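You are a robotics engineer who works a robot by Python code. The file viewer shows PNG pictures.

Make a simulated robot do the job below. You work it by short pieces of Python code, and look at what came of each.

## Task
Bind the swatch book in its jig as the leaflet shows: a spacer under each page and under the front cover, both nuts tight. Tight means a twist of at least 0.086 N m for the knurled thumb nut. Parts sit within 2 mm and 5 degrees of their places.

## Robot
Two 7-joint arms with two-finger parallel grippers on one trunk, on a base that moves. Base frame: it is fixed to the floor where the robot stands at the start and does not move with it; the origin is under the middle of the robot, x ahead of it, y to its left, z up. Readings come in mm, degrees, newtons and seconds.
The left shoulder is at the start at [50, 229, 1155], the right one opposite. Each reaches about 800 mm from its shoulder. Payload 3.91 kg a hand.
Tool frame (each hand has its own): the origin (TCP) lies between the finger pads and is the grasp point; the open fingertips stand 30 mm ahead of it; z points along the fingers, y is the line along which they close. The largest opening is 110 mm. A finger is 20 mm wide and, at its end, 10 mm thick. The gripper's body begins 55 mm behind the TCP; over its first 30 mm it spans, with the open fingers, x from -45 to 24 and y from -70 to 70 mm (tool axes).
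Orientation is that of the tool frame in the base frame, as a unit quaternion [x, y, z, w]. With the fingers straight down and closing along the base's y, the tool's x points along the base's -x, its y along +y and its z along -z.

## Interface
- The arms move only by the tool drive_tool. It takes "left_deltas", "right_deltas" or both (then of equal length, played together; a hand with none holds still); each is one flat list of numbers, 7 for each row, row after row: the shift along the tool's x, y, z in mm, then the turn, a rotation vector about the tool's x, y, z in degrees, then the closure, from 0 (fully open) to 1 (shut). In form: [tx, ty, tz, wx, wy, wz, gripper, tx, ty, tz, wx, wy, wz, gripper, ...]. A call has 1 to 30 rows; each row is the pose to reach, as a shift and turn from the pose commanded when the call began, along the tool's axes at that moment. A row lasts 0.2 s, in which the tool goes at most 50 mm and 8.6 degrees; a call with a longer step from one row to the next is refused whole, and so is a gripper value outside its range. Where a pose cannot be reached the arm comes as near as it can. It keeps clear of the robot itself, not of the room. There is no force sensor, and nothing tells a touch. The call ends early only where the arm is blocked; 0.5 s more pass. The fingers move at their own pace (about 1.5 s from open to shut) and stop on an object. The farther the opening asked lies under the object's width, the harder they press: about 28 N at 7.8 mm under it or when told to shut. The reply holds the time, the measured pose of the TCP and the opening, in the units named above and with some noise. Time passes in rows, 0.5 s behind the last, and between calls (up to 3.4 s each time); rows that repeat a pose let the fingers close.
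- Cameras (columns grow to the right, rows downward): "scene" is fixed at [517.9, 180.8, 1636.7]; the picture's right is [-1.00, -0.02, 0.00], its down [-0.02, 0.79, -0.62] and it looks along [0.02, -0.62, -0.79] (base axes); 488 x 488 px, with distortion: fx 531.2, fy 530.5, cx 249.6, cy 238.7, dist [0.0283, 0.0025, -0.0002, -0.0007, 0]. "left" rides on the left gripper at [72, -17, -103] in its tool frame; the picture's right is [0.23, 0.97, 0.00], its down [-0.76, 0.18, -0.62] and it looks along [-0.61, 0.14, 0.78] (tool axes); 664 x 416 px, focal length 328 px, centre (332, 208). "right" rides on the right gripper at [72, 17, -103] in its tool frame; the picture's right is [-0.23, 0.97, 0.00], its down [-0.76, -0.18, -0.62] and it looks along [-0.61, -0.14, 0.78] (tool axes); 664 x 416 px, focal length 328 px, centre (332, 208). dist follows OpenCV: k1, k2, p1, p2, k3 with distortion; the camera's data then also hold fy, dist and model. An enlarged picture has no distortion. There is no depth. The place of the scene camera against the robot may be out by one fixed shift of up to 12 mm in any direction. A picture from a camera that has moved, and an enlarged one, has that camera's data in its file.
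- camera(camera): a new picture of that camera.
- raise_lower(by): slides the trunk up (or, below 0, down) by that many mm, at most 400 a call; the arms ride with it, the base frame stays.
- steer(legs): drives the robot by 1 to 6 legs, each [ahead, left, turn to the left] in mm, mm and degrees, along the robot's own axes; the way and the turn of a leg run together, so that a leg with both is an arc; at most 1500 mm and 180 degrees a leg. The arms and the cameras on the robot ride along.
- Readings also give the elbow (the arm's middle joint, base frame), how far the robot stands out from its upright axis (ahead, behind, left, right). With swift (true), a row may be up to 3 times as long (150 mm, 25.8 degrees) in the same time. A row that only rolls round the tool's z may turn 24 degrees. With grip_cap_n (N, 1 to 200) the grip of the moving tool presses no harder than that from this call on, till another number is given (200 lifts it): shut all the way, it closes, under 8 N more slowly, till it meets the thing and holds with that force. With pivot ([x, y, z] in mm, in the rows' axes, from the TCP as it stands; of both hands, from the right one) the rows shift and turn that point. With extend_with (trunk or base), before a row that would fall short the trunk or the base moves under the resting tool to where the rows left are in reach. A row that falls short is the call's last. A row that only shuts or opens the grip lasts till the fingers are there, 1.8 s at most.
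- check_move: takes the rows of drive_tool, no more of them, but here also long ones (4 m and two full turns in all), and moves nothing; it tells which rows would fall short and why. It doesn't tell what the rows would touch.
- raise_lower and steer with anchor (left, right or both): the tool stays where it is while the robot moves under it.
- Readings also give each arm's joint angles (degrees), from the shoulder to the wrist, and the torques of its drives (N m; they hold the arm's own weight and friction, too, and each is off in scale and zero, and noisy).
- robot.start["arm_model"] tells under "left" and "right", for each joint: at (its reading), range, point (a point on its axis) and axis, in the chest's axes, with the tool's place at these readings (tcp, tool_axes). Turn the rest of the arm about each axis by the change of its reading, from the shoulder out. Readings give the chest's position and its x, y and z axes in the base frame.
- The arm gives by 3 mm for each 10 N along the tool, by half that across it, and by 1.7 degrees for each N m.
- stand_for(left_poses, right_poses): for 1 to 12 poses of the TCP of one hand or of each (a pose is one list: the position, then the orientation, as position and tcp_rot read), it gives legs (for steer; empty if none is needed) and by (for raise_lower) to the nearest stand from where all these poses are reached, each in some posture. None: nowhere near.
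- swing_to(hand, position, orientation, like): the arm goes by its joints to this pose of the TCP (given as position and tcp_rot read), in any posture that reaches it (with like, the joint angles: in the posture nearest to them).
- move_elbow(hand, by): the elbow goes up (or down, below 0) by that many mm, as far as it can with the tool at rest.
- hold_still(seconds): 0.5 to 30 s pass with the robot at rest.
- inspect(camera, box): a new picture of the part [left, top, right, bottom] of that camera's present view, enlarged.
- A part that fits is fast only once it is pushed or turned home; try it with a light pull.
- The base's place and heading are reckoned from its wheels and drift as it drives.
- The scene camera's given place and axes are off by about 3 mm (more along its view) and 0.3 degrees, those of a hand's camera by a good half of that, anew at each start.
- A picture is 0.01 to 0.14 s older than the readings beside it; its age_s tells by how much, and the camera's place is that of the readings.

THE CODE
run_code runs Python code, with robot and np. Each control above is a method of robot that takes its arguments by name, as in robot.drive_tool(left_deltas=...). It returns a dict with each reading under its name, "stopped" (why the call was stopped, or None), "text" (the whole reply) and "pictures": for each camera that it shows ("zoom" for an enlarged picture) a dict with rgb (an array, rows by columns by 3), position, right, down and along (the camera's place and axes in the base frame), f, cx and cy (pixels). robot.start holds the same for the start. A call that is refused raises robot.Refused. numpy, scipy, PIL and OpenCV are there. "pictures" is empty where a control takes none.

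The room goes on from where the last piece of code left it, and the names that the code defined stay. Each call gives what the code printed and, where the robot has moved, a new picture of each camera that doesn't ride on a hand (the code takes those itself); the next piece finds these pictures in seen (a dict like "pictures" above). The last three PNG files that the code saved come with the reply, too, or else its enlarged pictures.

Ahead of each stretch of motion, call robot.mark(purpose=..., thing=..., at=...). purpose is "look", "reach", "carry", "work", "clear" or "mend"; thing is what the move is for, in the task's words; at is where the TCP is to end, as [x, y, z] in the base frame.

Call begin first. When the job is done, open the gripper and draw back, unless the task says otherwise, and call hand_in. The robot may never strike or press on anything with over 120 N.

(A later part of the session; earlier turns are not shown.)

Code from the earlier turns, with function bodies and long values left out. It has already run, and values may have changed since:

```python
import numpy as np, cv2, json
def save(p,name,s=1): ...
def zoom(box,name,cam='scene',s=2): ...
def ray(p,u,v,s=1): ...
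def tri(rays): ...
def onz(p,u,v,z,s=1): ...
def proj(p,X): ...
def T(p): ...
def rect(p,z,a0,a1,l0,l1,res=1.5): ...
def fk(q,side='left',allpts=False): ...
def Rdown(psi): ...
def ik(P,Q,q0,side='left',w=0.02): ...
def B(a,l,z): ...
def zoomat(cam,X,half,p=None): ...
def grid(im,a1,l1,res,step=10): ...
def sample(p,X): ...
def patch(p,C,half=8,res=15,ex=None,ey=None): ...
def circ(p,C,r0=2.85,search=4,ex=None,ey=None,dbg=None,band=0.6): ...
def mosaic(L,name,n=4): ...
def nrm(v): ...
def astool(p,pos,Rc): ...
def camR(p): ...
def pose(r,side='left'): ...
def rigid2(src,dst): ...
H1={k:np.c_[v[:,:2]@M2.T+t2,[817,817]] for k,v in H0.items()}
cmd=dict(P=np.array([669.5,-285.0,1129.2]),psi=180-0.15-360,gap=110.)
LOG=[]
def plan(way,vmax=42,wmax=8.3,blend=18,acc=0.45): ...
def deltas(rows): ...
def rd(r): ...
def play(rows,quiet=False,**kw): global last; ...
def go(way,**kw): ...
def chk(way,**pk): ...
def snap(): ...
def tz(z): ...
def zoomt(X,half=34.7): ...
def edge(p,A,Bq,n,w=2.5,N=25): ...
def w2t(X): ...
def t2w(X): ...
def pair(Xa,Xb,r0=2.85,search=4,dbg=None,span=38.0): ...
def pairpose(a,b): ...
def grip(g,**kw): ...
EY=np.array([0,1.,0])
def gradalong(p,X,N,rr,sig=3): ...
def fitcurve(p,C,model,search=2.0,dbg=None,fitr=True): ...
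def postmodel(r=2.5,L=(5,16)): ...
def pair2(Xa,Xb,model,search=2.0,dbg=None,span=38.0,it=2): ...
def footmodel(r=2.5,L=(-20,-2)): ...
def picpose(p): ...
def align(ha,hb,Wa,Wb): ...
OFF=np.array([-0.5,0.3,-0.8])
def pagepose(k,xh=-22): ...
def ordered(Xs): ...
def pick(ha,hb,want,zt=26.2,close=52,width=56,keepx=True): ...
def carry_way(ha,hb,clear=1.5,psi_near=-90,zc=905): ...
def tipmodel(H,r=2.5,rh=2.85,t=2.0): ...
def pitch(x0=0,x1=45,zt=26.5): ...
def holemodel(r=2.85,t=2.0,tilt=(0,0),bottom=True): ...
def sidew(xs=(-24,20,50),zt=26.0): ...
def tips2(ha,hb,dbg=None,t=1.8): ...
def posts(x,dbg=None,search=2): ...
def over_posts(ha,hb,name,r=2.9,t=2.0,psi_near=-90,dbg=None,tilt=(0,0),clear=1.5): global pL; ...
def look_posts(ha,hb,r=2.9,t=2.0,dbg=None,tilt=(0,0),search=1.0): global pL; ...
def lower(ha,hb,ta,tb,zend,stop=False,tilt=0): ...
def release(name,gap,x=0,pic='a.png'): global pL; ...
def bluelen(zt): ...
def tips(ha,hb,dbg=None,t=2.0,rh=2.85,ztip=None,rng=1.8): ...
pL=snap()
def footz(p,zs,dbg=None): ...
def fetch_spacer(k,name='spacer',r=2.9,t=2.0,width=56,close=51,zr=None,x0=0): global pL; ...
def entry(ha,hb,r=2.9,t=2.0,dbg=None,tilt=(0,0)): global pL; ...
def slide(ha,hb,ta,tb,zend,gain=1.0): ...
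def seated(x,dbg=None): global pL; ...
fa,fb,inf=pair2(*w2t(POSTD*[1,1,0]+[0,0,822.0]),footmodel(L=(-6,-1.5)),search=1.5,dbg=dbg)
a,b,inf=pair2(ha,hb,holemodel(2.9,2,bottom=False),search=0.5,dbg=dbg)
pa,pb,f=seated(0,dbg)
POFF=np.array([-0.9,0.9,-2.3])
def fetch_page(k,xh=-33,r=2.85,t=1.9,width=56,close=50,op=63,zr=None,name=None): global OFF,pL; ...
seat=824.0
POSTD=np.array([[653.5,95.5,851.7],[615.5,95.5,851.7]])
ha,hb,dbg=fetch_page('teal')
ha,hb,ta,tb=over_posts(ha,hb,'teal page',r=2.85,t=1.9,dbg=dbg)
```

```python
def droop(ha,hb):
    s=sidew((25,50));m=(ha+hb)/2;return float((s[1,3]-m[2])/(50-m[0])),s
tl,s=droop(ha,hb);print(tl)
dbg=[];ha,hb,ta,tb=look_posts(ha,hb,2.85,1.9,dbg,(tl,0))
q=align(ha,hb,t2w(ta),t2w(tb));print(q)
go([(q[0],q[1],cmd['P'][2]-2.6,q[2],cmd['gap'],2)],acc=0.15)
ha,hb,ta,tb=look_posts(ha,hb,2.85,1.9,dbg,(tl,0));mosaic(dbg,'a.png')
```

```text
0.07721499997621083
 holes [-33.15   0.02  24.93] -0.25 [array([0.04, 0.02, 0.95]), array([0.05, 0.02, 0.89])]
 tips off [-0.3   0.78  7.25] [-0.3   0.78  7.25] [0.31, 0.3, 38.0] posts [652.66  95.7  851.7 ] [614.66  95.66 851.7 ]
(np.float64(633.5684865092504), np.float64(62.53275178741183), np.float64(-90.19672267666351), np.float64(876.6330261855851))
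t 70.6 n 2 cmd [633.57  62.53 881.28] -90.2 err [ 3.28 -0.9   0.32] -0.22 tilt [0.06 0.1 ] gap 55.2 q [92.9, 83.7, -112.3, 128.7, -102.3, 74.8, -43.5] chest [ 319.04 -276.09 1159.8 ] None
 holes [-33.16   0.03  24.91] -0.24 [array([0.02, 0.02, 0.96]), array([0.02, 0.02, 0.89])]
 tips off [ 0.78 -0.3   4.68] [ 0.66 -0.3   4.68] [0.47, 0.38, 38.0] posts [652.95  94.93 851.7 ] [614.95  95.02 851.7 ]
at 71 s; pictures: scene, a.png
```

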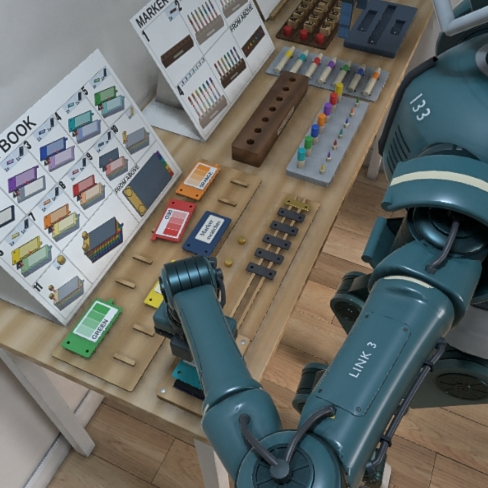

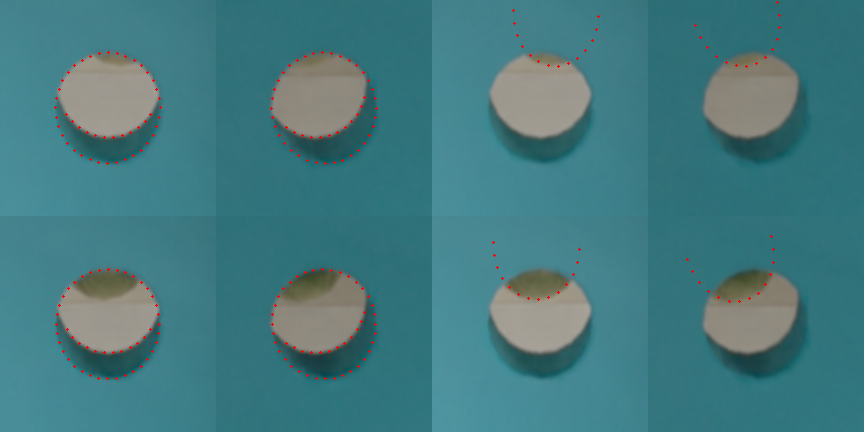

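```python
def farlines():
    o=[]
    zb=cmd['P'][2]
    for a0,z0,l0 in((719.5,806,50),(542,803,50)):
        A=w2t([a0,l0-10,z0]);Bq=w2t([a0,l0+10,z0]);z=zoomt((A+Bq)/2);s,e=edge(z,A,Bq,EY,w=3.5);o+=[a0-s.mean(),e]
    return np.round(o,2)
print(farlines())
for i in range(3):
    r=robot.hold_still(seconds=0.7);last=r;P,ps,tl_=rd(r);print(r['time_s'],P-cmd['P'],r['left_joint angles'],T(r['chest position']))
    ha,hb,ta,tb=look_posts(ha,hb,2.85,1.9,None,(tl,0));print(farlines())
```

```text
[721.92   0.01 541.72   1.04]
71.3 [ 3.18 -0.94  0.42] [92.9, 83.7, -112.3, 128.7, -102.3, 74.8, -43.5] [ 319.08 -276.18 1159.8 ]
 holes [-33.15   0.03  24.9 ] -0.23 [array([0.02, 0.02, 0.96]), array([0.02, 0.02, 0.92])]
 tips off [ 0.72 -0.3   4.69] [ 0.66 -0.3   4.69] [0.46, 0.38, 38.0] posts [652.95  94.97 851.7 ] [614.95  95.01 851.7 ]
[721.86   0.01 541.48   1.4 ]
72.0 [ 3.31 -0.99  0.52] [92.9, 83.7, -112.2, 128.7, -102.3, 74.8, -43.5] [ 319.08 -276.18 1159.8 ]
 holes [-33.15   0.03  24.9 ] -0.24 [array([0.02, 0.02, 0.96]), array([0.02, 0.03, 0.89])]
 tips off [ 0.78 -0.24  4.68] [ 0.72 -0.24  4.68] [0.44, 0.37, 38.0] posts [652.89  94.92 851.7 ] [614.89  94.95 851.7 ]
[721.81   0.01 542.1    1.44]
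72.7 [ 3.31 -0.99  0.52] [92.9, 83.7, -112.2, 128.7, -102.3, 74.8, -43.5] [ 319.08 -276.18 1159.8 ]
 holes [-33.15   0.03  24.9 ] -0.23 [array([0.02, 0.02, 0.96]), array([0.02, 0.02, 0.91])]
 tips off [ 0.72 -0.24  4.68] [ 0.66 -0.3   4.68] [0.47, 0.39, 37.94] posts [652.89  94.98 851.7 ] [614.95  95.01 851.7 ]
[721.82   0.01 541.91   0.78]
at 73 s; pictures: scene, 396_zoom.png, 397_zoom.png, 398_zoom.png
```

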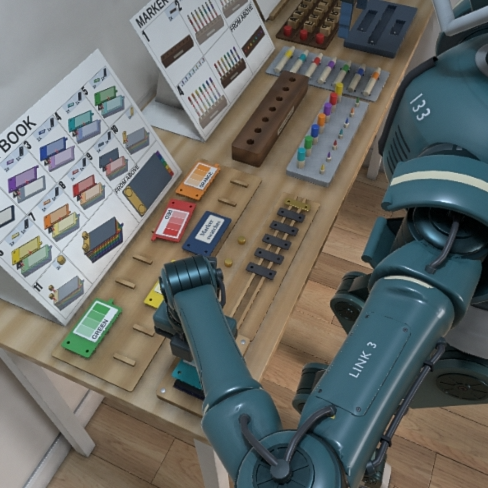

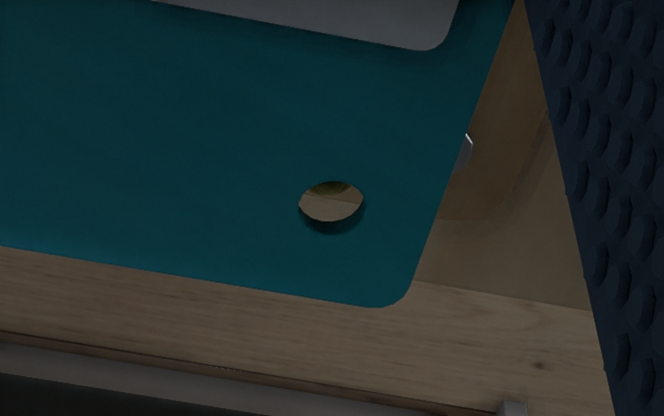

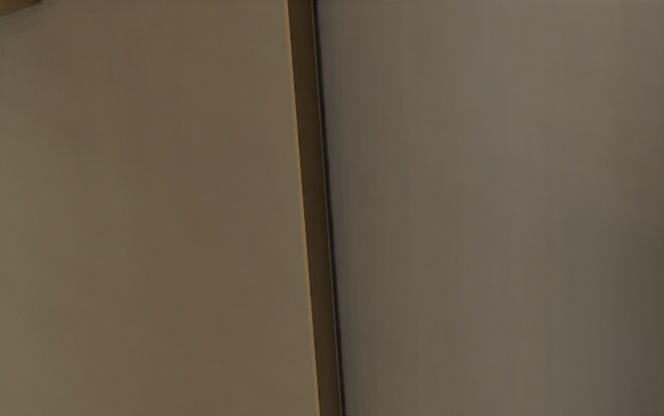

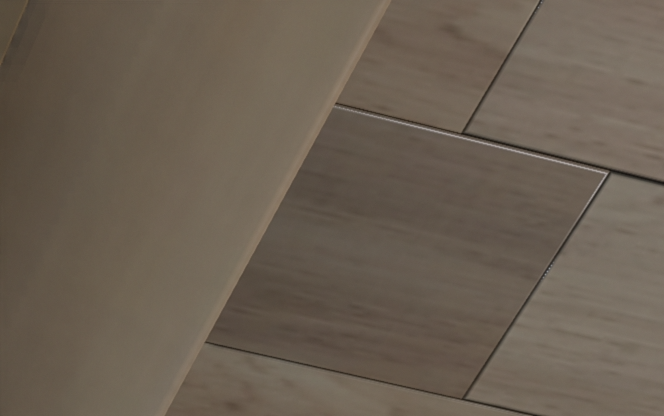

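```python
slide(ha,hb,ta,tb,855.0,gain=0.7)
dbg=[];pa,pb,f=seated(-33,dbg);print(sidew((25,50)));save(pL,'c.png',1.2)
assert np.mean(f)>21
release('teal page',64,x=-15);seated(-33,dbg);print(sidew((25,50),zt=29));mosaic(dbg,'b.png')
```

```text
t 74.1 n 5 cmd [633.72  62.05 855.  ] -90.26 err [ 2.65 -0.83  1.5 ] -0.15 tilt [ 0.06 -0.32] gap 55.4 q [89.3, 81.9, -113.9, 126.7, -105.2, 70.4, -42.8] chest [ 318.85 -276.17 1159.8 ] None
 posts [-32.04 -19.64   2.76] [-33.05  18.35   2.76] [array([-0.13,  0.07,  0.64]), array([-0.07,  0.06,  0.67])] [634.51  94.59 852.24] top at tool z [24.5 25.6] = z [830.3 829.2]
[[ 25.   -27.94  27.19  28.04]
 [ 50.   -27.6   26.74  29.95]]
 posts [-33.85 -19.27   2.67] [-33.22  18.72   2.67] [array([-0.1 ,  0.1 ,  0.51]), array([-0.08,  0.12,  0.41])] [634.15  95.58 852.33] top at tool z [29.  28.2] = z [825.7 826.5]
[[ 25.   -27.97  28.35  28.25]
 [ 50.   -27.92  28.35  28.36]]
at 75 s; pictures: scene, c.png, a.png, b.png
```

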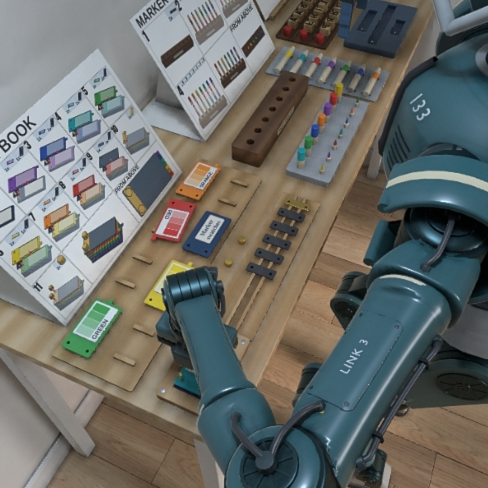

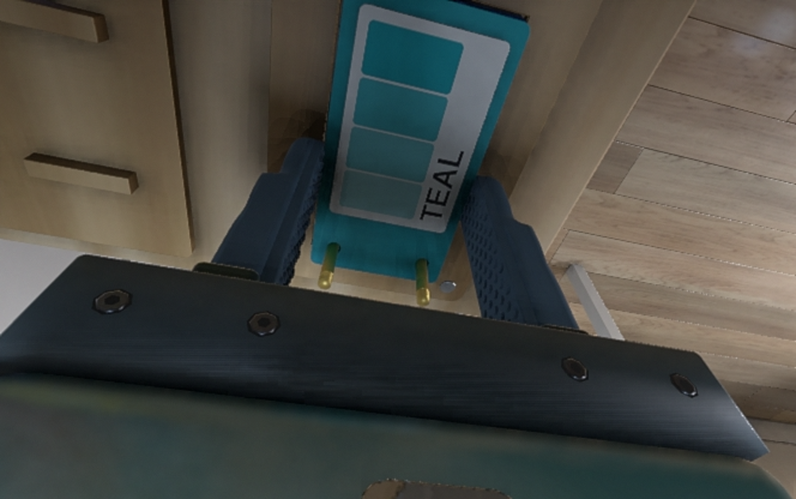

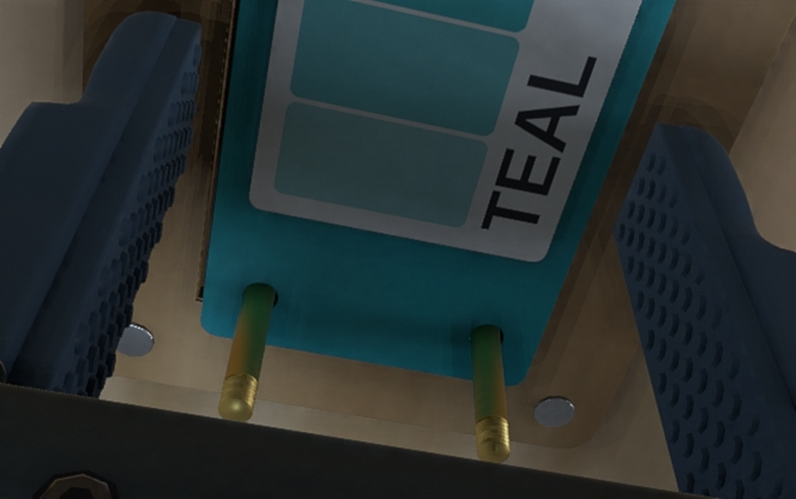

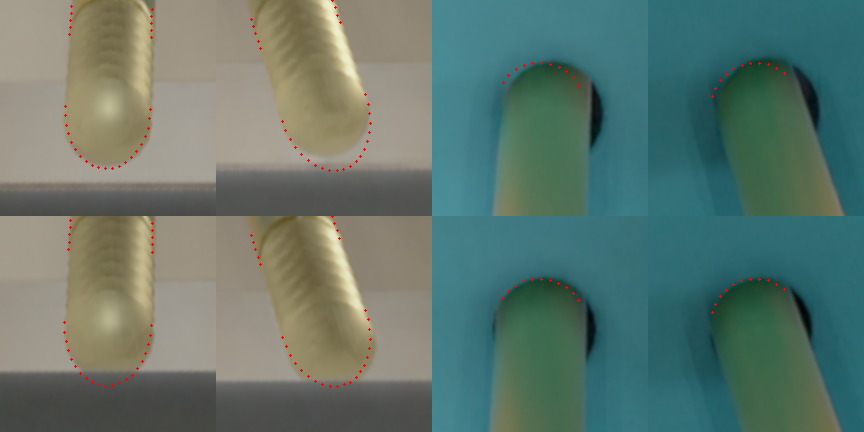

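```python
POSTD=np.array([[653.1,95.45,851.7],[615.1,95.45,851.7]])
def blend(ta,tb,g=0.7):
    """measured posts, pulled a little towards their running mean"""
    global POSTD
    M=np.array([t2w(ta),t2w(tb)]);Mo=POSTD if np.linalg.norm(M[0]-POSTD[0])<10 else POSTD[::-1]
    E=Mo+g*(M-Mo);POSTD=POSTD+0.4*(M-Mo).mean(0)*[1,1,0]
    return w2t(E[0]),w2t(E[1])
def good(ha,hb,ta,tb): 
    return np.abs(np.r_[(ta-ha)[:2],(tb-hb)[:2]]).max()<1.6 and np.abs((ta-ha)-(tb-hb))[:2].max()<0.6
def do_spacer(k,**kw):
    global seat,ha,hb,ta,tb,dbg
    ha,hb,dbg=fetch_spacer(k,**kw)
    ha,hb,ta,tb=over_posts(ha,hb,'spacer',dbg=dbg,clear=1.2)
    mosaic(dbg[4:],'c.png');assert good(ha,hb,ta,tb)
    lower(ha,hb,*blend(ta,tb),seat+30.4)
    d=[];pa,pb,f=seated(ha[0],d);mosaic(d,'b.png')
    assert abs(np.mean(f)-ha[2])<3
    release('spacer',64);seated(ha[0]);seat+=2
seat=826.0
do_spacer('s4')
```

```text
t 77.2 n 9 cmd [ 624.64 -159.77  857.  ] -90.2 err [ 2.35 -2.88  0.  ] -0.21 tilt [ 0.06 -0.32] gap 64.0 q [85.4, 38.2, -109.3, 128.5, -107.1, 75.1, 3.0] chest [ 318.93 -277.11 1156.2 ] None
 seen [-1.08  0.48 43.17] -0.16 [array([-0.01,  0.02,  0.85]), array([0.1 , 0.03, 0.83])] [ 624.16 -158.69  813.83]
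t 78.9 n 5 cmd [ 624.16 -158.69  839.83] -90.04 err [ 1.85 -1.12 -0.63] 0.2 tilt [-0.03 -0.25] gap 55.7 q [83.2, 38.1, -110.6, 127.3, -110.0, 73.8, 3.3] chest [ 318.97 -277.21 1156.2 ] None
 held [ 0.63  0.03 25.18] 0.63 [array([0.17, 0.04, 0.64]), array([0.01, 0.04, 0.63])]
t 81.7 n 12 cmd [634.12  96.08 882.58] -89.37 err [ 0.52 -0.83  1.02] -0.21 tilt [ 0.03 -0.16] gap 55.7 q [90.9, 88.6, -108.8, 125.7, -100.6, 75.4, -50.9] chest [ 319.02 -277.07 1156.4 ] None
 holes [ 0.56  0.04 25.21] 0.59 [array([0.01, 0.04, 0.64]), array([0.01, 0.02, 0.68])]
 tips off [ 0.24 -0.84  5.67] [ 0.06 -0.6   5.67] [0.47, 0.47, 38.24] posts [653.93  95.3  851.7 ] [615.69  95.46 851.7 ]
t 83.0 n 5 cmd [634.63  95.96 856.4 ] -89.57 err [ 3.51 -0.53  1.1 ] 0.14 tilt [ 0.03 -0.16] gap 55.7 q [87.6, 86.7, -110.7, 123.9, -103.3, 71.1, -49.9] chest [ 319.06 -277.17 1156.4 ] None
 posts [  0.97 -18.85   5.05] [ 0.37 19.14  5.05] [array([0.03, 0.02, 0.95]), array([0.02, 0.03, 0.98])] [634.49  95.29 851.35] top at tool z [25.6 26.3] = z [831.4 830.7]
 posts [  2.1  -18.83   5.14] [ 0.3  19.13  5.14] [array([-0.02,  0.06,  0.61]), array([-0.02,  0.04,  0.84])] [634.49  94.75 851.26] top at tool z [26.5 30.1] = z [830.6 827. ]
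at 85 s; pictures: scene, c.png, b.png, a.png
```

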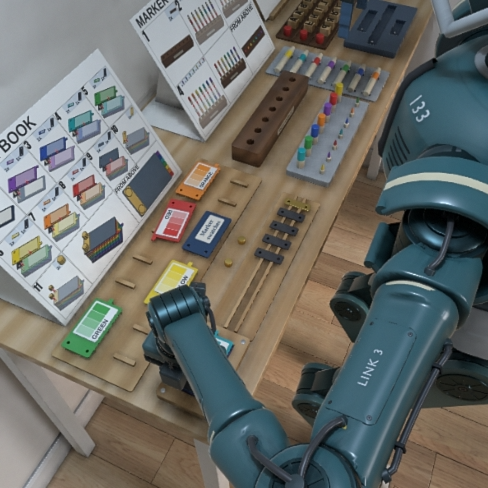

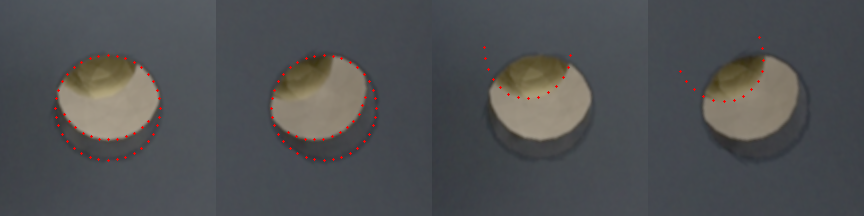

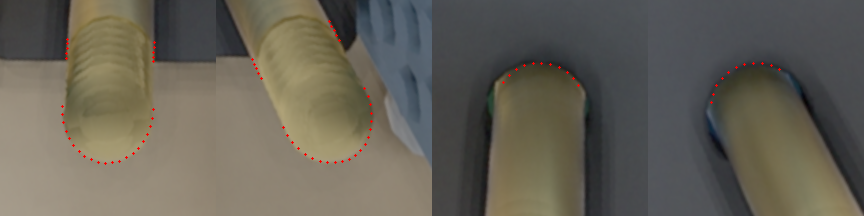

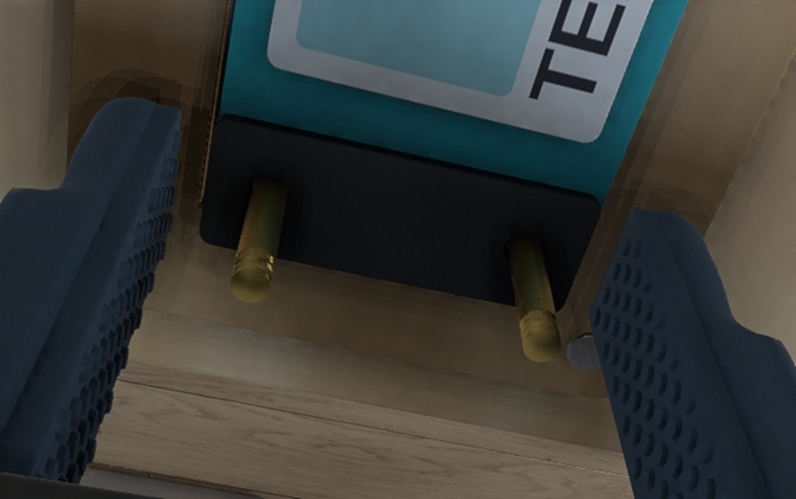

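```python
def page_over(k,xh=-24,psi_near=-90,r=2.85,t=1.9,name=None,**kw):
    global ha,hb,ta,tb,dbg,tl
    ha,hb,dbg=fetch_page(k,xh=xh,r=r,t=t,name=name,**kw)
    over_posts(ha,hb,name or k+' page',r=r,t=t,dbg=None,clear=1.0,tilt=(0.06,0),psi_near=psi_near)
    ha,hb,inf=pair2(ha,hb,holemodel(r,t,(0.06,0)),search=1.5)
    tl,s=droop(ha,hb);print(' droop',round(tl,3),s[:,3])
    dbg=[];ha,hb,ta,tb=look_posts(ha,hb,r,t,dbg,(tl,0));mosaic(dbg,'a.png');save(pL,'b.png',1.0)
def page_down(name,t=2.0,g=0.7):
    global seat
    assert good(ha,hb,ta,tb)
    sh=np.array([-tl*1.0,0,0])
    zg=ha[2]+t-tl*ha[0]          # underside at the grip
    lower(ha+sh,hb+sh,*blend(ta,tb,g),seat+max(zg+1.8,29.5))
    d=[];pa,pb,f=seated(ha[0],d);mosaic(d,'b.png');print(sidew((25,50)))
    assert np.mean(f)>ha[2]-4.5
    release(name,64,x=-10);seated(ha[0]);print(' top',cmd['P'][2]-sidew((25,50),zt=cmd['P'][2]-seat-t)[:,3]);seat+=t
print(seat)
page_over('green')
```

```text
828.0
t 87.2 n 10 cmd [844.54  85.37 857.  ] -90.27 err [ 1.64 -1.46  1.4 ] -0.24 tilt [0.16 0.03] gap 63.7 q [86.9, 51.6, -106.2, 75.7, -87.2, 71.4, -66.3] chest [ 319.59 -275.09 1158.3 ] None
 seen [-24.08   0.18  42.77] -0.13 [array([-0.02,  0.02,  0.92]), array([-0.  ,  0.01,  1.  ])] [-1.08  0.98 -2.77]
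t 88.7 n 5 cmd [844.42  85.45 840.23] -90.14 err [ 2.65 -0.31 -0.13] 0.14 tilt [ 0.19 -0.13] gap 54.9 q [85.1, 50.4, -107.6, 73.9, -87.0, 68.6, -66.4] chest [ 319.32 -277.27 1163.1 ] None
 held [-23.39  -0.22  25.91] -0.11 [array([0.  , 0.02, 0.94]), array([-0.01,  0.02,  1.  ])]
t 91.0 n 10 cmd [634.12  72.03 883.01] -90.11 err [ 2.94 -1.18 -0.01] 0.1 tilt [ 0.19 -0.13] gap 54.9 q [88.6, 85.1, -107.8, 127.8, -102.2, 74.9, -45.5] chest [ 319.42 -277.23 1163.1 ] None
 holes [-23.23  -0.23  25.83] -0.06 [array([-0.04,  0.06,  0.83]), array([-0.1 ,  0.05,  0.81])]
 tips off [ 0.3  -0.42  5.48] [-0.06 -0.54  5.48] [0.59, 0.44, 37.88] posts [653.82  94.94 851.7 ] [615.94  95.33 851.7 ]
 droop 0.003 [25.99 26.05]
 holes [-23.36  -0.24  25.92] -0.1 [array([0.03, 0.02, 0.94]), array([0.01, 0.02, 0.89])]
 tips off [ 0.42 -0.42  5.39] [ 0.06 -0.6   5.39] [0.57, 0.45, 37.82] posts [653.82  94.96 851.7 ] [616.    95.33 851.7 ]
at 91 s; pictures: scene, a.png, b.png
```

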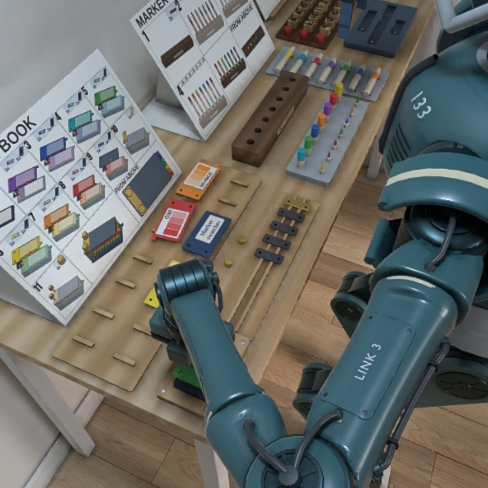

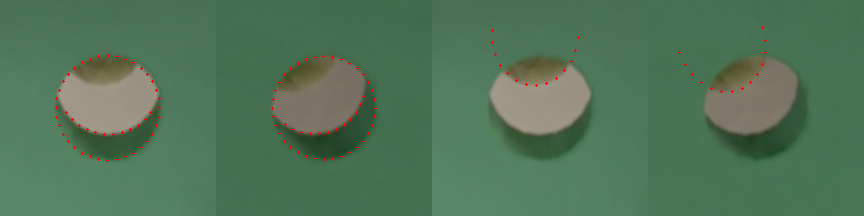

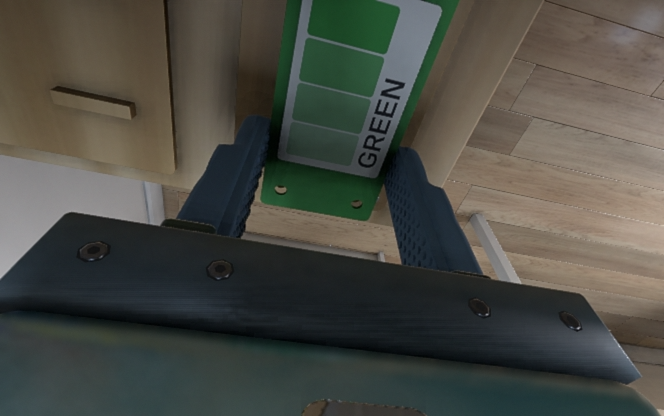

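```python
page_down('green page')
import shutil;shutil.copy('a.png','g.png')
```

```text
t 92.4 n 5 cmd [634.32  71.87 857.79] -90.49 err [2.19 0.27 0.21] 0.07 tilt [0.06 0.1 ] gap 54.9 q [85.3, 83.5, -109.5, 126.0, -105.4, 70.9, -44.9] chest [ 319.25 -277.09 1163.2 ] None
 posts [-23.21 -19.69   6.35] [-23.16  18.31   6.35] [array([-0.1 ,  0.06,  0.72]), array([-0.05,  0.06,  0.7 ])] [635.2   95.05 851.44] top at tool z [26. 26.] = z [832.3 832.3]
[[ 25.   -27.91  28.28  25.56]
 [ 50.   -27.86  28.52  25.15]]
 posts [-24.27 -19.27   6.36] [-24.18  18.73   6.36] [array([-0.1 ,  0.06,  0.69]), array([-0.06,  0.07,  0.75])] [634.79  96.09 851.43] top at tool z [28.8 28.1] = z [829.6 830.3]
 top [830.39 830.29]
at 95 s; pictures: scene, b.png, a.png, g.png
```

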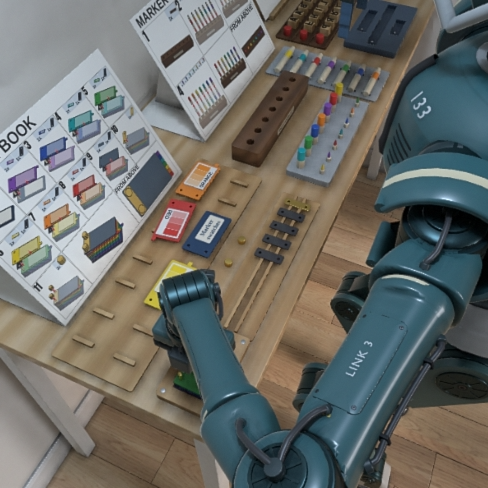

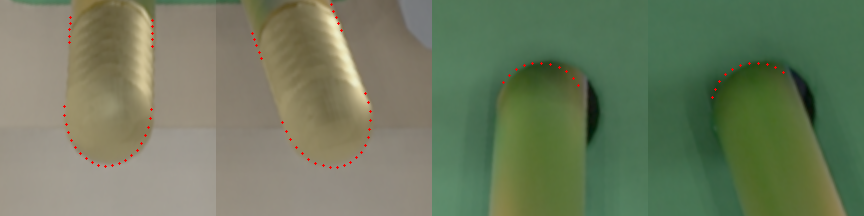

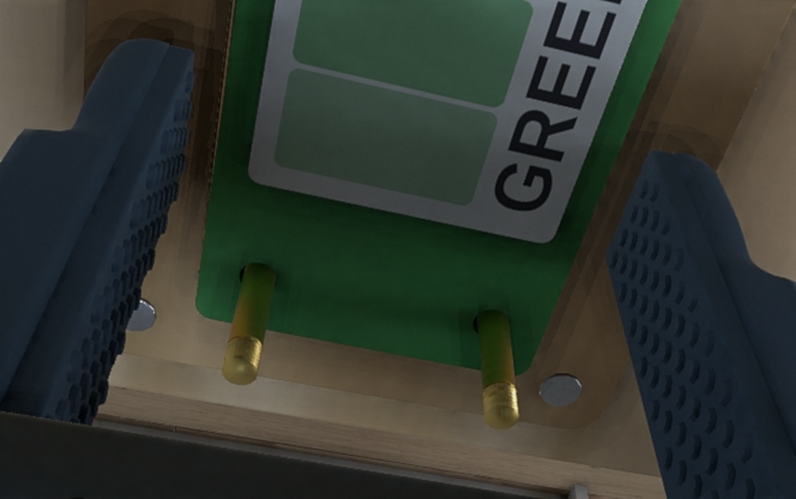

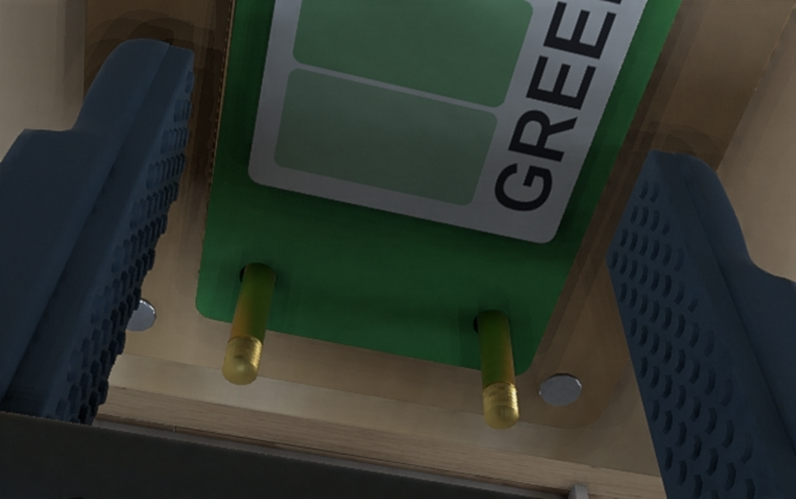

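```python
SOFF=np.array([-0.7,1.6,-2.6]);POFF=np.array([-0.9,1.1,-2.7])
print(seat,POSTD)
do_spacer('s5')
```

```text
830.0 [[653.6   95.31 851.7 ]
 [615.6   95.31 851.7 ]]
t 97.0 n 10 cmd [ 624.15 -197.48  857.  ] -90.2 err [ 2.43 -1.3   2.  ] -0.21 tilt [0.13 0.19] gap 64.0 q [84.3, 30.1, -107.9, 124.8, -106.4, 76.1, 7.3] chest [ 319.24 -275.03 1159.3 ] None
 seen [-0.46  0.37 43.22] -0.01 [array([-0.02,  0.02,  0.91]), array([-0.02,  0.02,  0.82])] [ 623.79 -197.02  813.78]
t 98.6 n 5 cmd [ 623.79 -197.02  839.78] -90.19 err [ 3.07 -0.88  0.22] -0.23 tilt [-0.03  0.16] gap 55.6 q [82.2, 29.9, -109.5, 123.6, -109.1, 74.8, 7.2] chest [ 319.33 -274.99 1159.2 ] None
 held [ 0.7   0.05 25.16] 0.37 [array([0.09, 0.04, 0.8 ]), array([0.  , 0.03, 0.72])]
t 101.4 n 12 cmd [634.64  96.02 882.56] -89.63 err [ 2.37 -2.8   0.34] 0.05 tilt [ 0.1  -0.06] gap 55.6 q [90.9, 88.1, -109.3, 125.7, -101.0, 75.1, -50.2] chest [ 319.33 -274.99 1159.1 ] None
 holes [ 1.09  0.07 25.25] 1.78 [array([-0.08,  0.04,  0.61]), array([-0.  ,  0.03,  0.66])]
 tips off [1.5  0.18 5.61] [-1.68  0.    5.61] [0.33, 0.71, 38.05] posts [653.4   92.96 851.7 ] [615.57  97.08 851.7 ]
Traceback (most recent call last):
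  File "code55", line 4, in <module>
    do_spacer('s5')
    ~~~~~~~~~^^^^^^
  File "code52", line 15, in do_spacer
    mosaic(dbg[4:],'c.png');assert good(ha,hb,ta,tb)
                                   ~~~~^^^^^^^^^^^^^
AssertionError
at 101 s; pictures: scene, c.png
```

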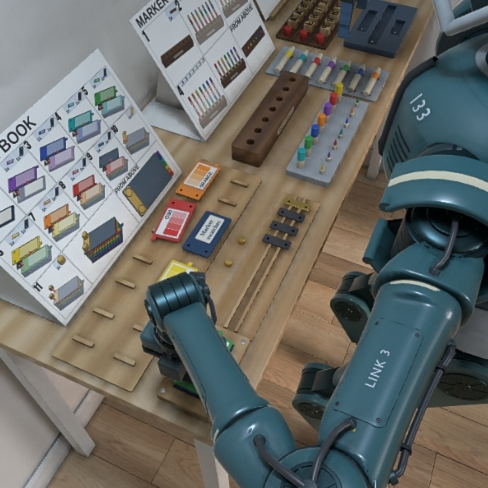

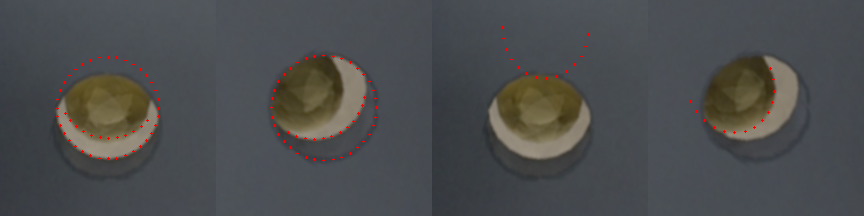

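```python
dbg=[]
ha,hb,ta,tb=look_posts(np.array([0.8,-18.95,25.2]),np.array([0.55,19.05,25.2]),dbg=dbg,search=0)
ta,tb,inf=tips(ha,hb,dbg,t=2,rh=2.9,rng=2.7);print(ta-ha,tb-hb,inf)
fa,fb,inf=pair2(*w2t(POSTD*[1,1,0]+[0,1.5,830]),footmodel(L=(-4,-1)),search=2,dbg=dbg);print(fa,fb,inf,t2w(fa),t2w(fb))
mosaic(dbg,'a.png');save(zoomt(np.array([0,0,35.]),70),'b.png',1.2)
```

```text
holes [ 0.64  0.03 25.11] 0.21 [array([-0.  ,  0.02,  0.66]), array([-0.01,  0.04,  0.67])]
 tips off [-1.26 -0.12  5.75] [-1.68  0.06  5.75] [0.72, 0.7, 38.18] posts [653.73  96.69 851.7 ] [615.54  97.01 851.7 ]
[-1.26 -0.12  5.75] [-1.68  0.06  5.75] [0.72, 0.7, 38.18]
[ -0.05 -19.1   52.87] [-1.38 18.88 52.87] [array([0.05, 0.05, 0.8 ]), array([0.27, 0.08, 0.64])] [653.74  96.18 829.69] [615.76  97.27 829.69]
at 101 s; pictures: a.png, b.png
```

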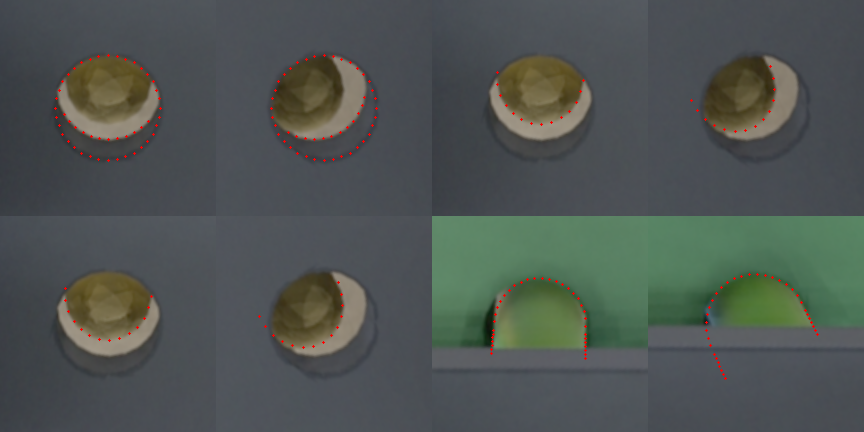

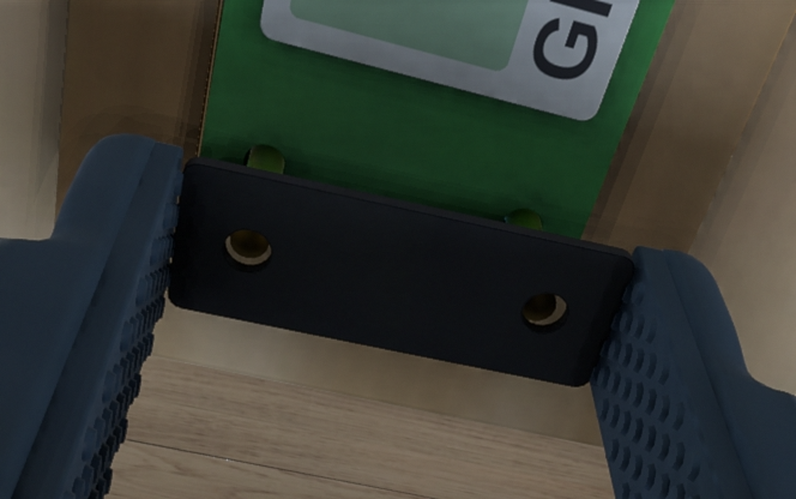

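```python
q=align(ha,hb,t2w(ta),t2w(tb));z0=cmd['P'][2];q=np.array(q);q[:2]=cmd['P'][:2]+0.85*(q[:2]-cmd['P'][:2])
go([(q[0],q[1],z0-1.8,q[2],cmd['gap'],1.5)],acc=0.15)
dbg=[];ha,hb,ta,tb=look_posts(ha,hb,dbg=dbg,search=0);mosaic(dbg,'c.png')
assert good(ha,hb,ta,tb)
slide(ha,hb,ta,tb,seat+30.4,gain=0.8)
d=[];pa,pb,f=seated(ha[0],d);mosaic(d,'b.png')
assert abs(np.mean(f)-ha[2])<3
release('spacer',64);seated(ha[0]);seat+=2
```

```text
t 102.2 n 3 cmd [634.67  97.27 880.76] -90.26 err [ 2.76 -1.16  0.04] 0.26 tilt [0.06 0.1 ] gap 55.6 q [90.7, 88.3, -109.3, 125.4, -101.1, 74.9, -51.2] chest [ 319.24 -275.03 1159.1 ] None
 holes [ 0.6   0.03 25.17] 0.19 [array([0.  , 0.02, 0.69]), array([0.  , 0.03, 0.74])]
 tips off [ 1.26 -0.06  3.89] [ 1.08 -0.18  3.89] [0.49, 0.5, 37.88] posts [653.69  95.25 851.7 ] [615.81  95.74 851.7 ]
t 103.5 n 4 cmd [634.76  96.33 860.4 ] -90.48 err [ 1.31 -2.43  1.1 ] -0.19 tilt [-0.1   0.06] gap 55.6 q [88.1, 86.8, -110.8, 124.1, -103.3, 71.4, -50.8] chest [ 319.09 -275.2  1159.  ] None
 posts [  0.44 -18.94   8.48] [ 0.44 19.06  8.48] [array([0.03, 0.02, 1.  ]), array([0.03, 0.04, 0.95])] [634.7   95.89 851.92] top at tool z [24.4 22.8] = z [836.1 837.7]
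 posts [  0.48 -19.11   8.42] [ 0.47 18.89  8.42] [array([0.03, 0.02, 0.93]), array([0.04, 0.04, 0.93])] [634.87  95.86 851.98] top at tool z [29.1 28.8] = z [831.3 831.6]
at 105 s; pictures: scene, c.png, b.png, a.png
```

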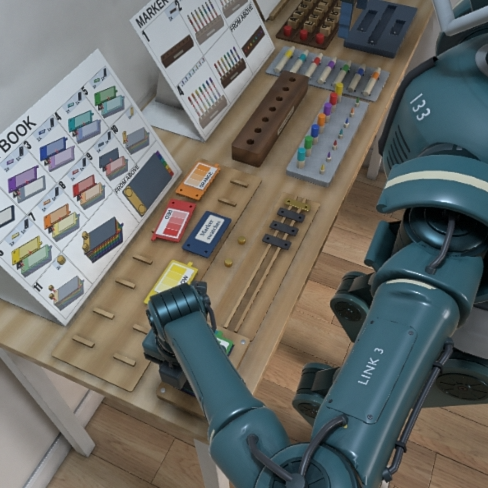

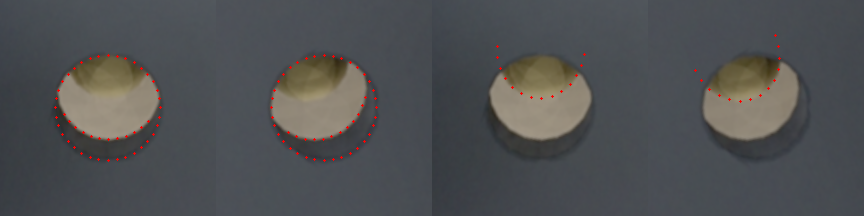

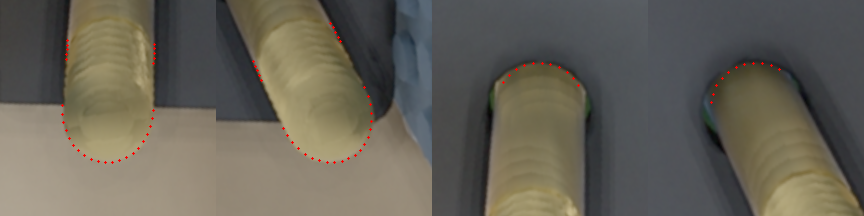

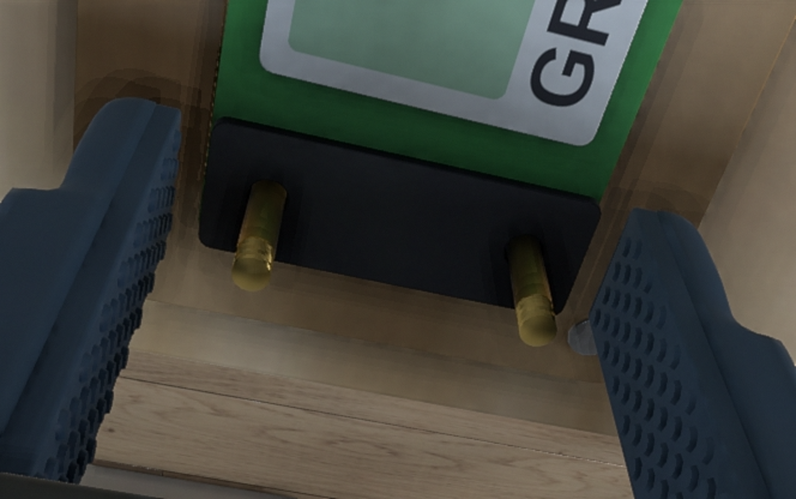

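```python
POSTD=np.array([[653.7,95.6,851.7],[615.7,95.6,851.7]])
def blend(ta,tb,g=0.4):
    global POSTD
    M=np.array([t2w(ta),t2w(tb)]);Mo=POSTD if np.linalg.norm(M[0]-POSTD[0])<10 else POSTD[::-1]
    E=Mo+g*(M-Mo);POSTD=POSTD+0.15*(M-Mo).mean(0)*[1,1,0]
    return w2t(E[0]),w2t(E[1])
def good(ha,hb,ta,tb): 
    return np.abs(np.r_[(ta-ha)[:2],(tb-hb)[:2]]).max()<1.75 and np.abs((ta-ha)-(tb-hb))[:2].max()<0.7
_pick=pick
def pick(ha,hb,want,zt=26.2,close=52,width=56): _pick(ha,hb,want,zt=zt-(0.35 if want[0]<-5 else -0.3),close=close,width=width)
_lp=look_posts
def look_posts(ha,hb,r=2.9,t=2.0,dbg=None,tilt=(0,0),search=None):
    return _lp(ha,hb,r,t,dbg,tilt,(0.25 if abs(ha[0])<5 else 1.0) if search is None else search)
print(seat)
page_over('yellow')
```

```text
832.0
t 106.8 n 9 cmd [761.16 -44.37 857.  ] -90.29 err [ 0.95 -0.73 -0.7 ] -0.28 tilt [-0.1   0.06] gap 63.4 q [89.1, 49.5, -109.7, 103.5, -95.6, 70.3, -35.1] chest [ 319.24 -275.03 1159.7 ] None
 seen [-24.26   0.2   42.51] -0.14 [array([-0.03,  0.02,  0.93]), array([-0.02,  0.02,  0.95])] [-1.1   1.36 -2.51]
t 108.5 n 5 cmd [761.02 -44.12 840.14] -90.16 err [ 2.76 -1.36  1.16] 0.06 tilt [ 0.1  -0.06] gap 55.2 q [87.1, 48.8, -110.2, 102.2, -97.1, 68.6, -34.6] chest [ 319.33 -274.99 1159.7 ] None
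 held [-24.24  -0.17  25.6 ] -0.0 [array([-0.02,  0.02,  0.93]), array([-0.02,  0.02,  0.89])]
t 110.9 n 10 cmd [634.53  71.36 882.7 ] -90.0 err [ 1.76  0.04 -0.3 ] -0.1 tilt [ 0.1  -0.06] gap 55.2 q [91.2, 85.0, -110.1, 127.8, -101.9, 75.1, -45.5] chest [ 319.33 -274.99 1159.7 ] None
 holes [-24.11  -0.18  25.46] -0.04 [array([-0.1 ,  0.05,  0.81]), array([-0.11,  0.06,  0.78])]
 tips off [ 0.36 -0.12  5.54] [0.   0.   5.54] [0.61, 0.5, 38.12] posts [653.83  95.12 851.7 ] [615.71  95.45 851.7 ]
 droop 0.002 [25.6  25.64]
 holes [-24.23  -0.19  25.58] -0.04 [array([0.02, 0.02, 0.96]), array([-0.01,  0.02,  0.98])]
 tips off [ 0.48 -0.06  5.42] [0.12 0.   5.42] [0.63, 0.5, 38.06] posts [653.78  95.12 851.7 ] [615.72  95.45 851.7 ]
at 111 s; pictures: scene, a.png, b.png
```

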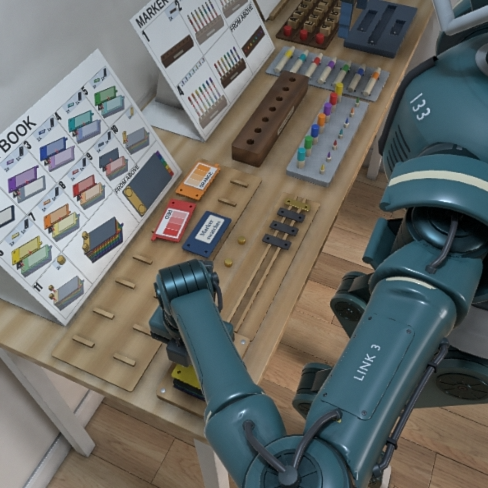

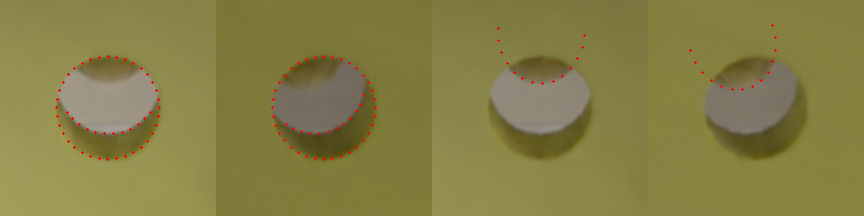

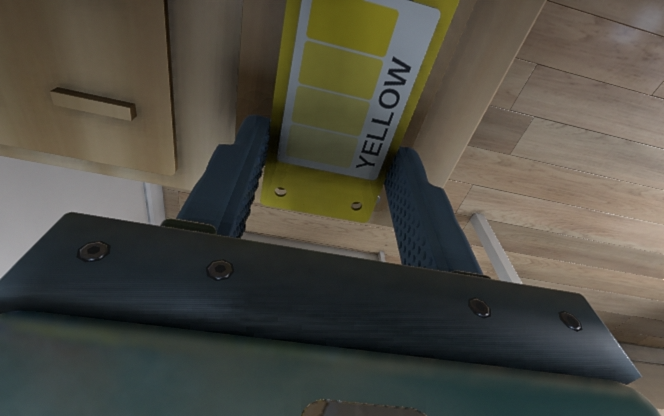

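```python
POSTD=np.array([[653.7,95.42,851.7],[615.7,95.72,851.7]])
page_down('yellow page',g=0.4)
```

```text
t 112.4 n 5 cmd [634.31  71.23 861.5 ] -90.51 err [ 2.89 -0.21  0.6 ] -0.16 tilt [ 0.1  -0.06] gap 55.2 q [88.4, 83.6, -111.6, 126.3, -104.5, 71.6, -45.2] chest [ 319.33 -274.99 1159.7 ] None
 posts [-23.92 -19.03   9.82] [-23.84  18.97   9.82] [array([-0.12,  0.07,  0.57]), array([-0.02,  0.05,  0.82])] [634.55  95.11 851.68] top at tool z [25.8 25.8] = z [836. 836.]
[[ 25.   -27.82  28.36  25.59]
 [ 50.   -27.58  28.58  25.63]]
 posts [-24.13 -19.68   9.52] [-24.09  18.32   9.52] [array([-0.09,  0.06,  0.67]), array([-0.04,  0.05,  0.74])] [635.21  95.33 851.98] top at tool z [28.1 27.7] = z [833.4 833.8]
 top [834.38 834.14]
at 113 s; pictures: scene, b.png, a.png
```

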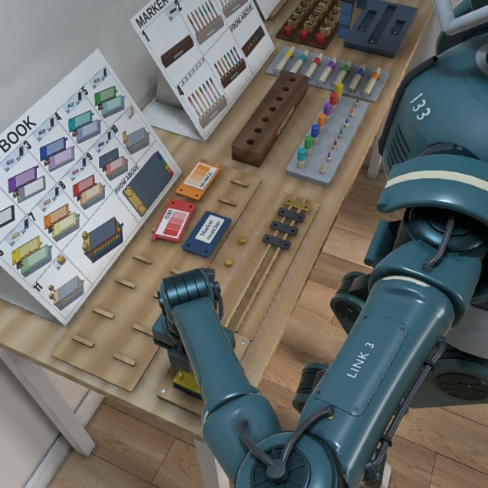

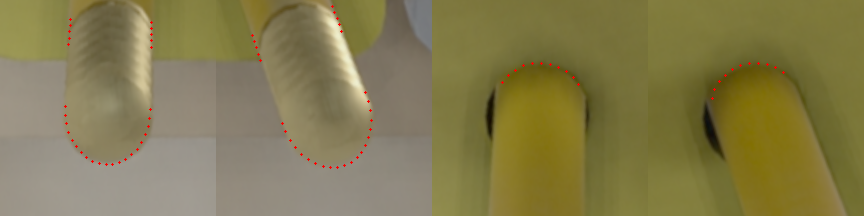

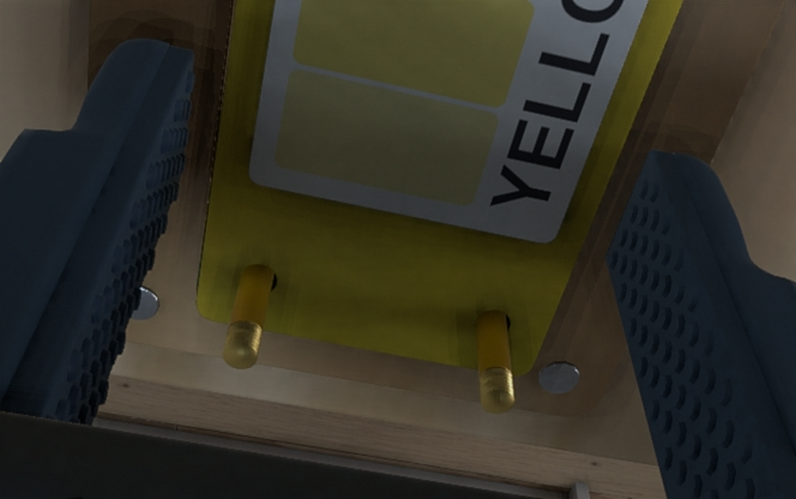

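```python
print(seat,POSTD)
do_spacer('s6')
```

```text
834.0 [[653.71  95.38 851.7 ]
 [615.71  95.68 851.7 ]]
t 115.9 n 11 cmd [ 623.9  -235.46  857.  ] -90.2 err [ 2.53 -0.32  0.2 ] -0.47 tilt [0.06 0.1 ] gap 64.2 q [84.8, 22.4, -107.0, 120.9, -104.2, 76.6, 10.7] chest [ 319.39 -276.16 1155.8 ] None
 seen [-0.34 -0.3  43.23] -0.12 [array([-0.03,  0.01,  0.96]), array([-0.03,  0.01,  0.89])] [ 624.2  -235.12  813.77]
t 117.9 n 5 cmd [ 624.2  -235.12  840.07] -90.08 err [ 1.78 -1.39  0.03] 0.08 tilt [0.16 0.03] gap 55.5 q [82.9, 22.0, -108.5, 119.5, -106.7, 75.3, 10.9] chest [ 319.39 -276.16 1155.8 ] None
 held [-0.26  0.02 25.5 ] 0.24 [array([-0.01,  0.02,  0.89]), array([-0.02,  0.03,  0.73])]
t 120.8 n 13 cmd [634.72  95.27 882.9 ] -90.21 err [ 2.48 -0.46  0.6 ] 0.21 tilt [0.06 0.1 ] gap 55.5 q [91.7, 88.3, -109.1, 125.9, -100.5, 76.0, -50.9] chest [ 319.49 -276.12 1155.4 ] None
 holes [-0.38  0.03 25.66] 0.24 [array([0.01, 0.04, 0.68]), array([-0.01,  0.02,  0.74])]
 tips off [ 0.18 -0.18  5.53] [0.   0.   5.53] [0.48, 0.5, 38.18] posts [653.88  95.32 851.7 ] [615.7  95.8 851.7]
t 122.1 n 4 cmd [634.77  95.16 864.4 ] -90.32 err [ 2.43 -2.63  0.2 ] -0.25 tilt [0.06 0.1 ] gap 55.5 q [89.3, 87.2, -110.4, 124.9, -102.7, 72.8, -50.7] chest [ 319.39 -276.16 1155.4 ] None
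 posts [ -0.26 -18.87  12.32] [-0.22 19.13 12.32] [array([0.05, 0.02, 0.98]), array([0.04, 0.04, 1.  ])] [634.64  95.4  852.08] top at tool z [26.4 26.4] = z [837.9 837.9]
 posts [  0.73 -18.83  12.37] [-0.28 19.16 12.37] [array([0.  , 0.04, 0.62]), array([0.05, 0.02, 0.97])] [634.6   94.93 852.03] top at tool z [27.2 29.3] = z [837.2 835.1]
at 123 s; pictures: scene, c.png, b.png, a.png
```

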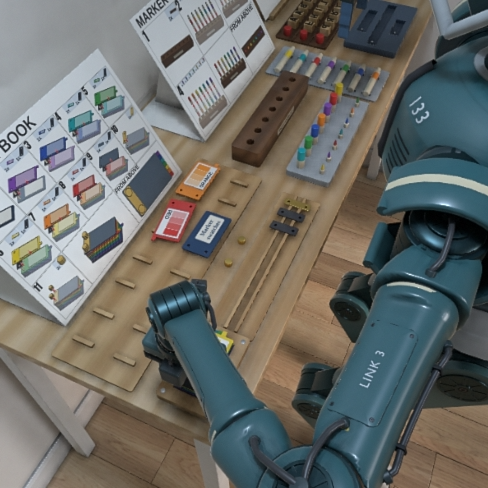

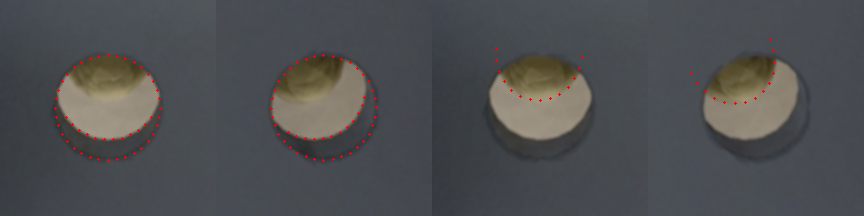

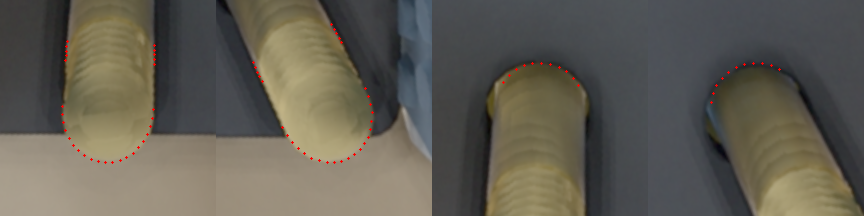

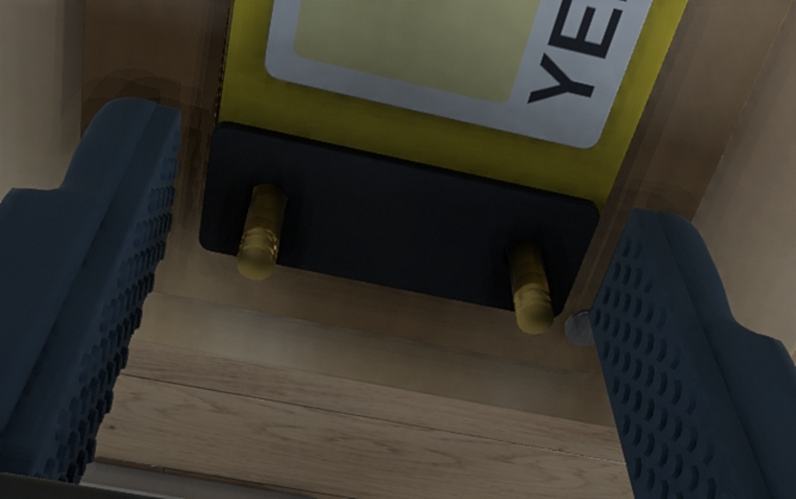

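```python
OFF=POFF;g,psi=pagepose('orange',-24);P=cmd['P']
txt=robot.check_move(left_deltas=deltas(plan([(P[0],P[1],895,cmd['psi'],64),(g[0],g[1],884,psi,63),(g[0],g[1],840,psi,63)])))['text'];print(txt)
assert 'every row' in txt
page_over('orange')
```

```text
every row is in reach
t 126.8 n 15 cmd [ 841.5  -304.89  857.  ] -90.33 err [ 2.28 -2.23 -0.4 ] -0.25 tilt [0.06 0.1 ] gap 63.5 q [83.9, 0.3, -102.7, 58.9, -88.7, 76.1, -31.2] chest [ 318.67 -275.48 1156.6 ] None
 seen [-24.46   0.51  42.38] -0.23 [array([-0.02,  0.02,  0.99]), array([-0.02,  0.02,  0.94])] [-1.41  1.57 -2.38]
t 128.5 n 5 cmd [ 841.08 -304.43  840.27] -90.1 err [ 1.73 -1.7  -0.47] 0.1 tilt [-0.1   0.06] gap 55.2 q [82.3, -0.1, -103.5, 57.8, -89.6, 74.7, -31.0] chest [ 318.71 -275.58 1156.6 ] None
 held [-23.37  -0.04  25.32] 0.72 [array([-0.02,  0.02,  0.99]), array([-0.01,  0.02,  0.86])]
t 131.9 n 15 cmd [634.78  72.16 882.42] -89.74 err [ 2.1   0.9  -0.02] -0.27 tilt [-0.1   0.06] gap 55.2 q [91.7, 85.2, -109.8, 127.9, -101.4, 75.8, -45.7] chest [ 318.77 -275.45 1156.8 ] None
 holes [-23.16  -0.02  25.12] 0.78 [array([-0.08,  0.05,  0.88]), array([-0.1 ,  0.04,  0.77])]
 tips off [0.72 0.12 5.59] [ 0.96 -0.06  5.59] [0.57, 0.38, 37.82] posts [653.58  94.42 851.7 ] [615.76  94.53 851.7 ]
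 droop 0.001 [25.25 25.18]
 holes [-23.34  -0.03  25.29] 0.73 [array([0.01, 0.02, 0.95]), array([0.02, 0.02, 0.83])]
 tips off [0.9  0.18 5.43] [1.14 0.   5.43] [0.56, 0.36, 37.82] posts [653.53  94.44 851.7 ] [615.71  94.52 851.7 ]
at 132 s; pictures: scene, a.png, b.png
```

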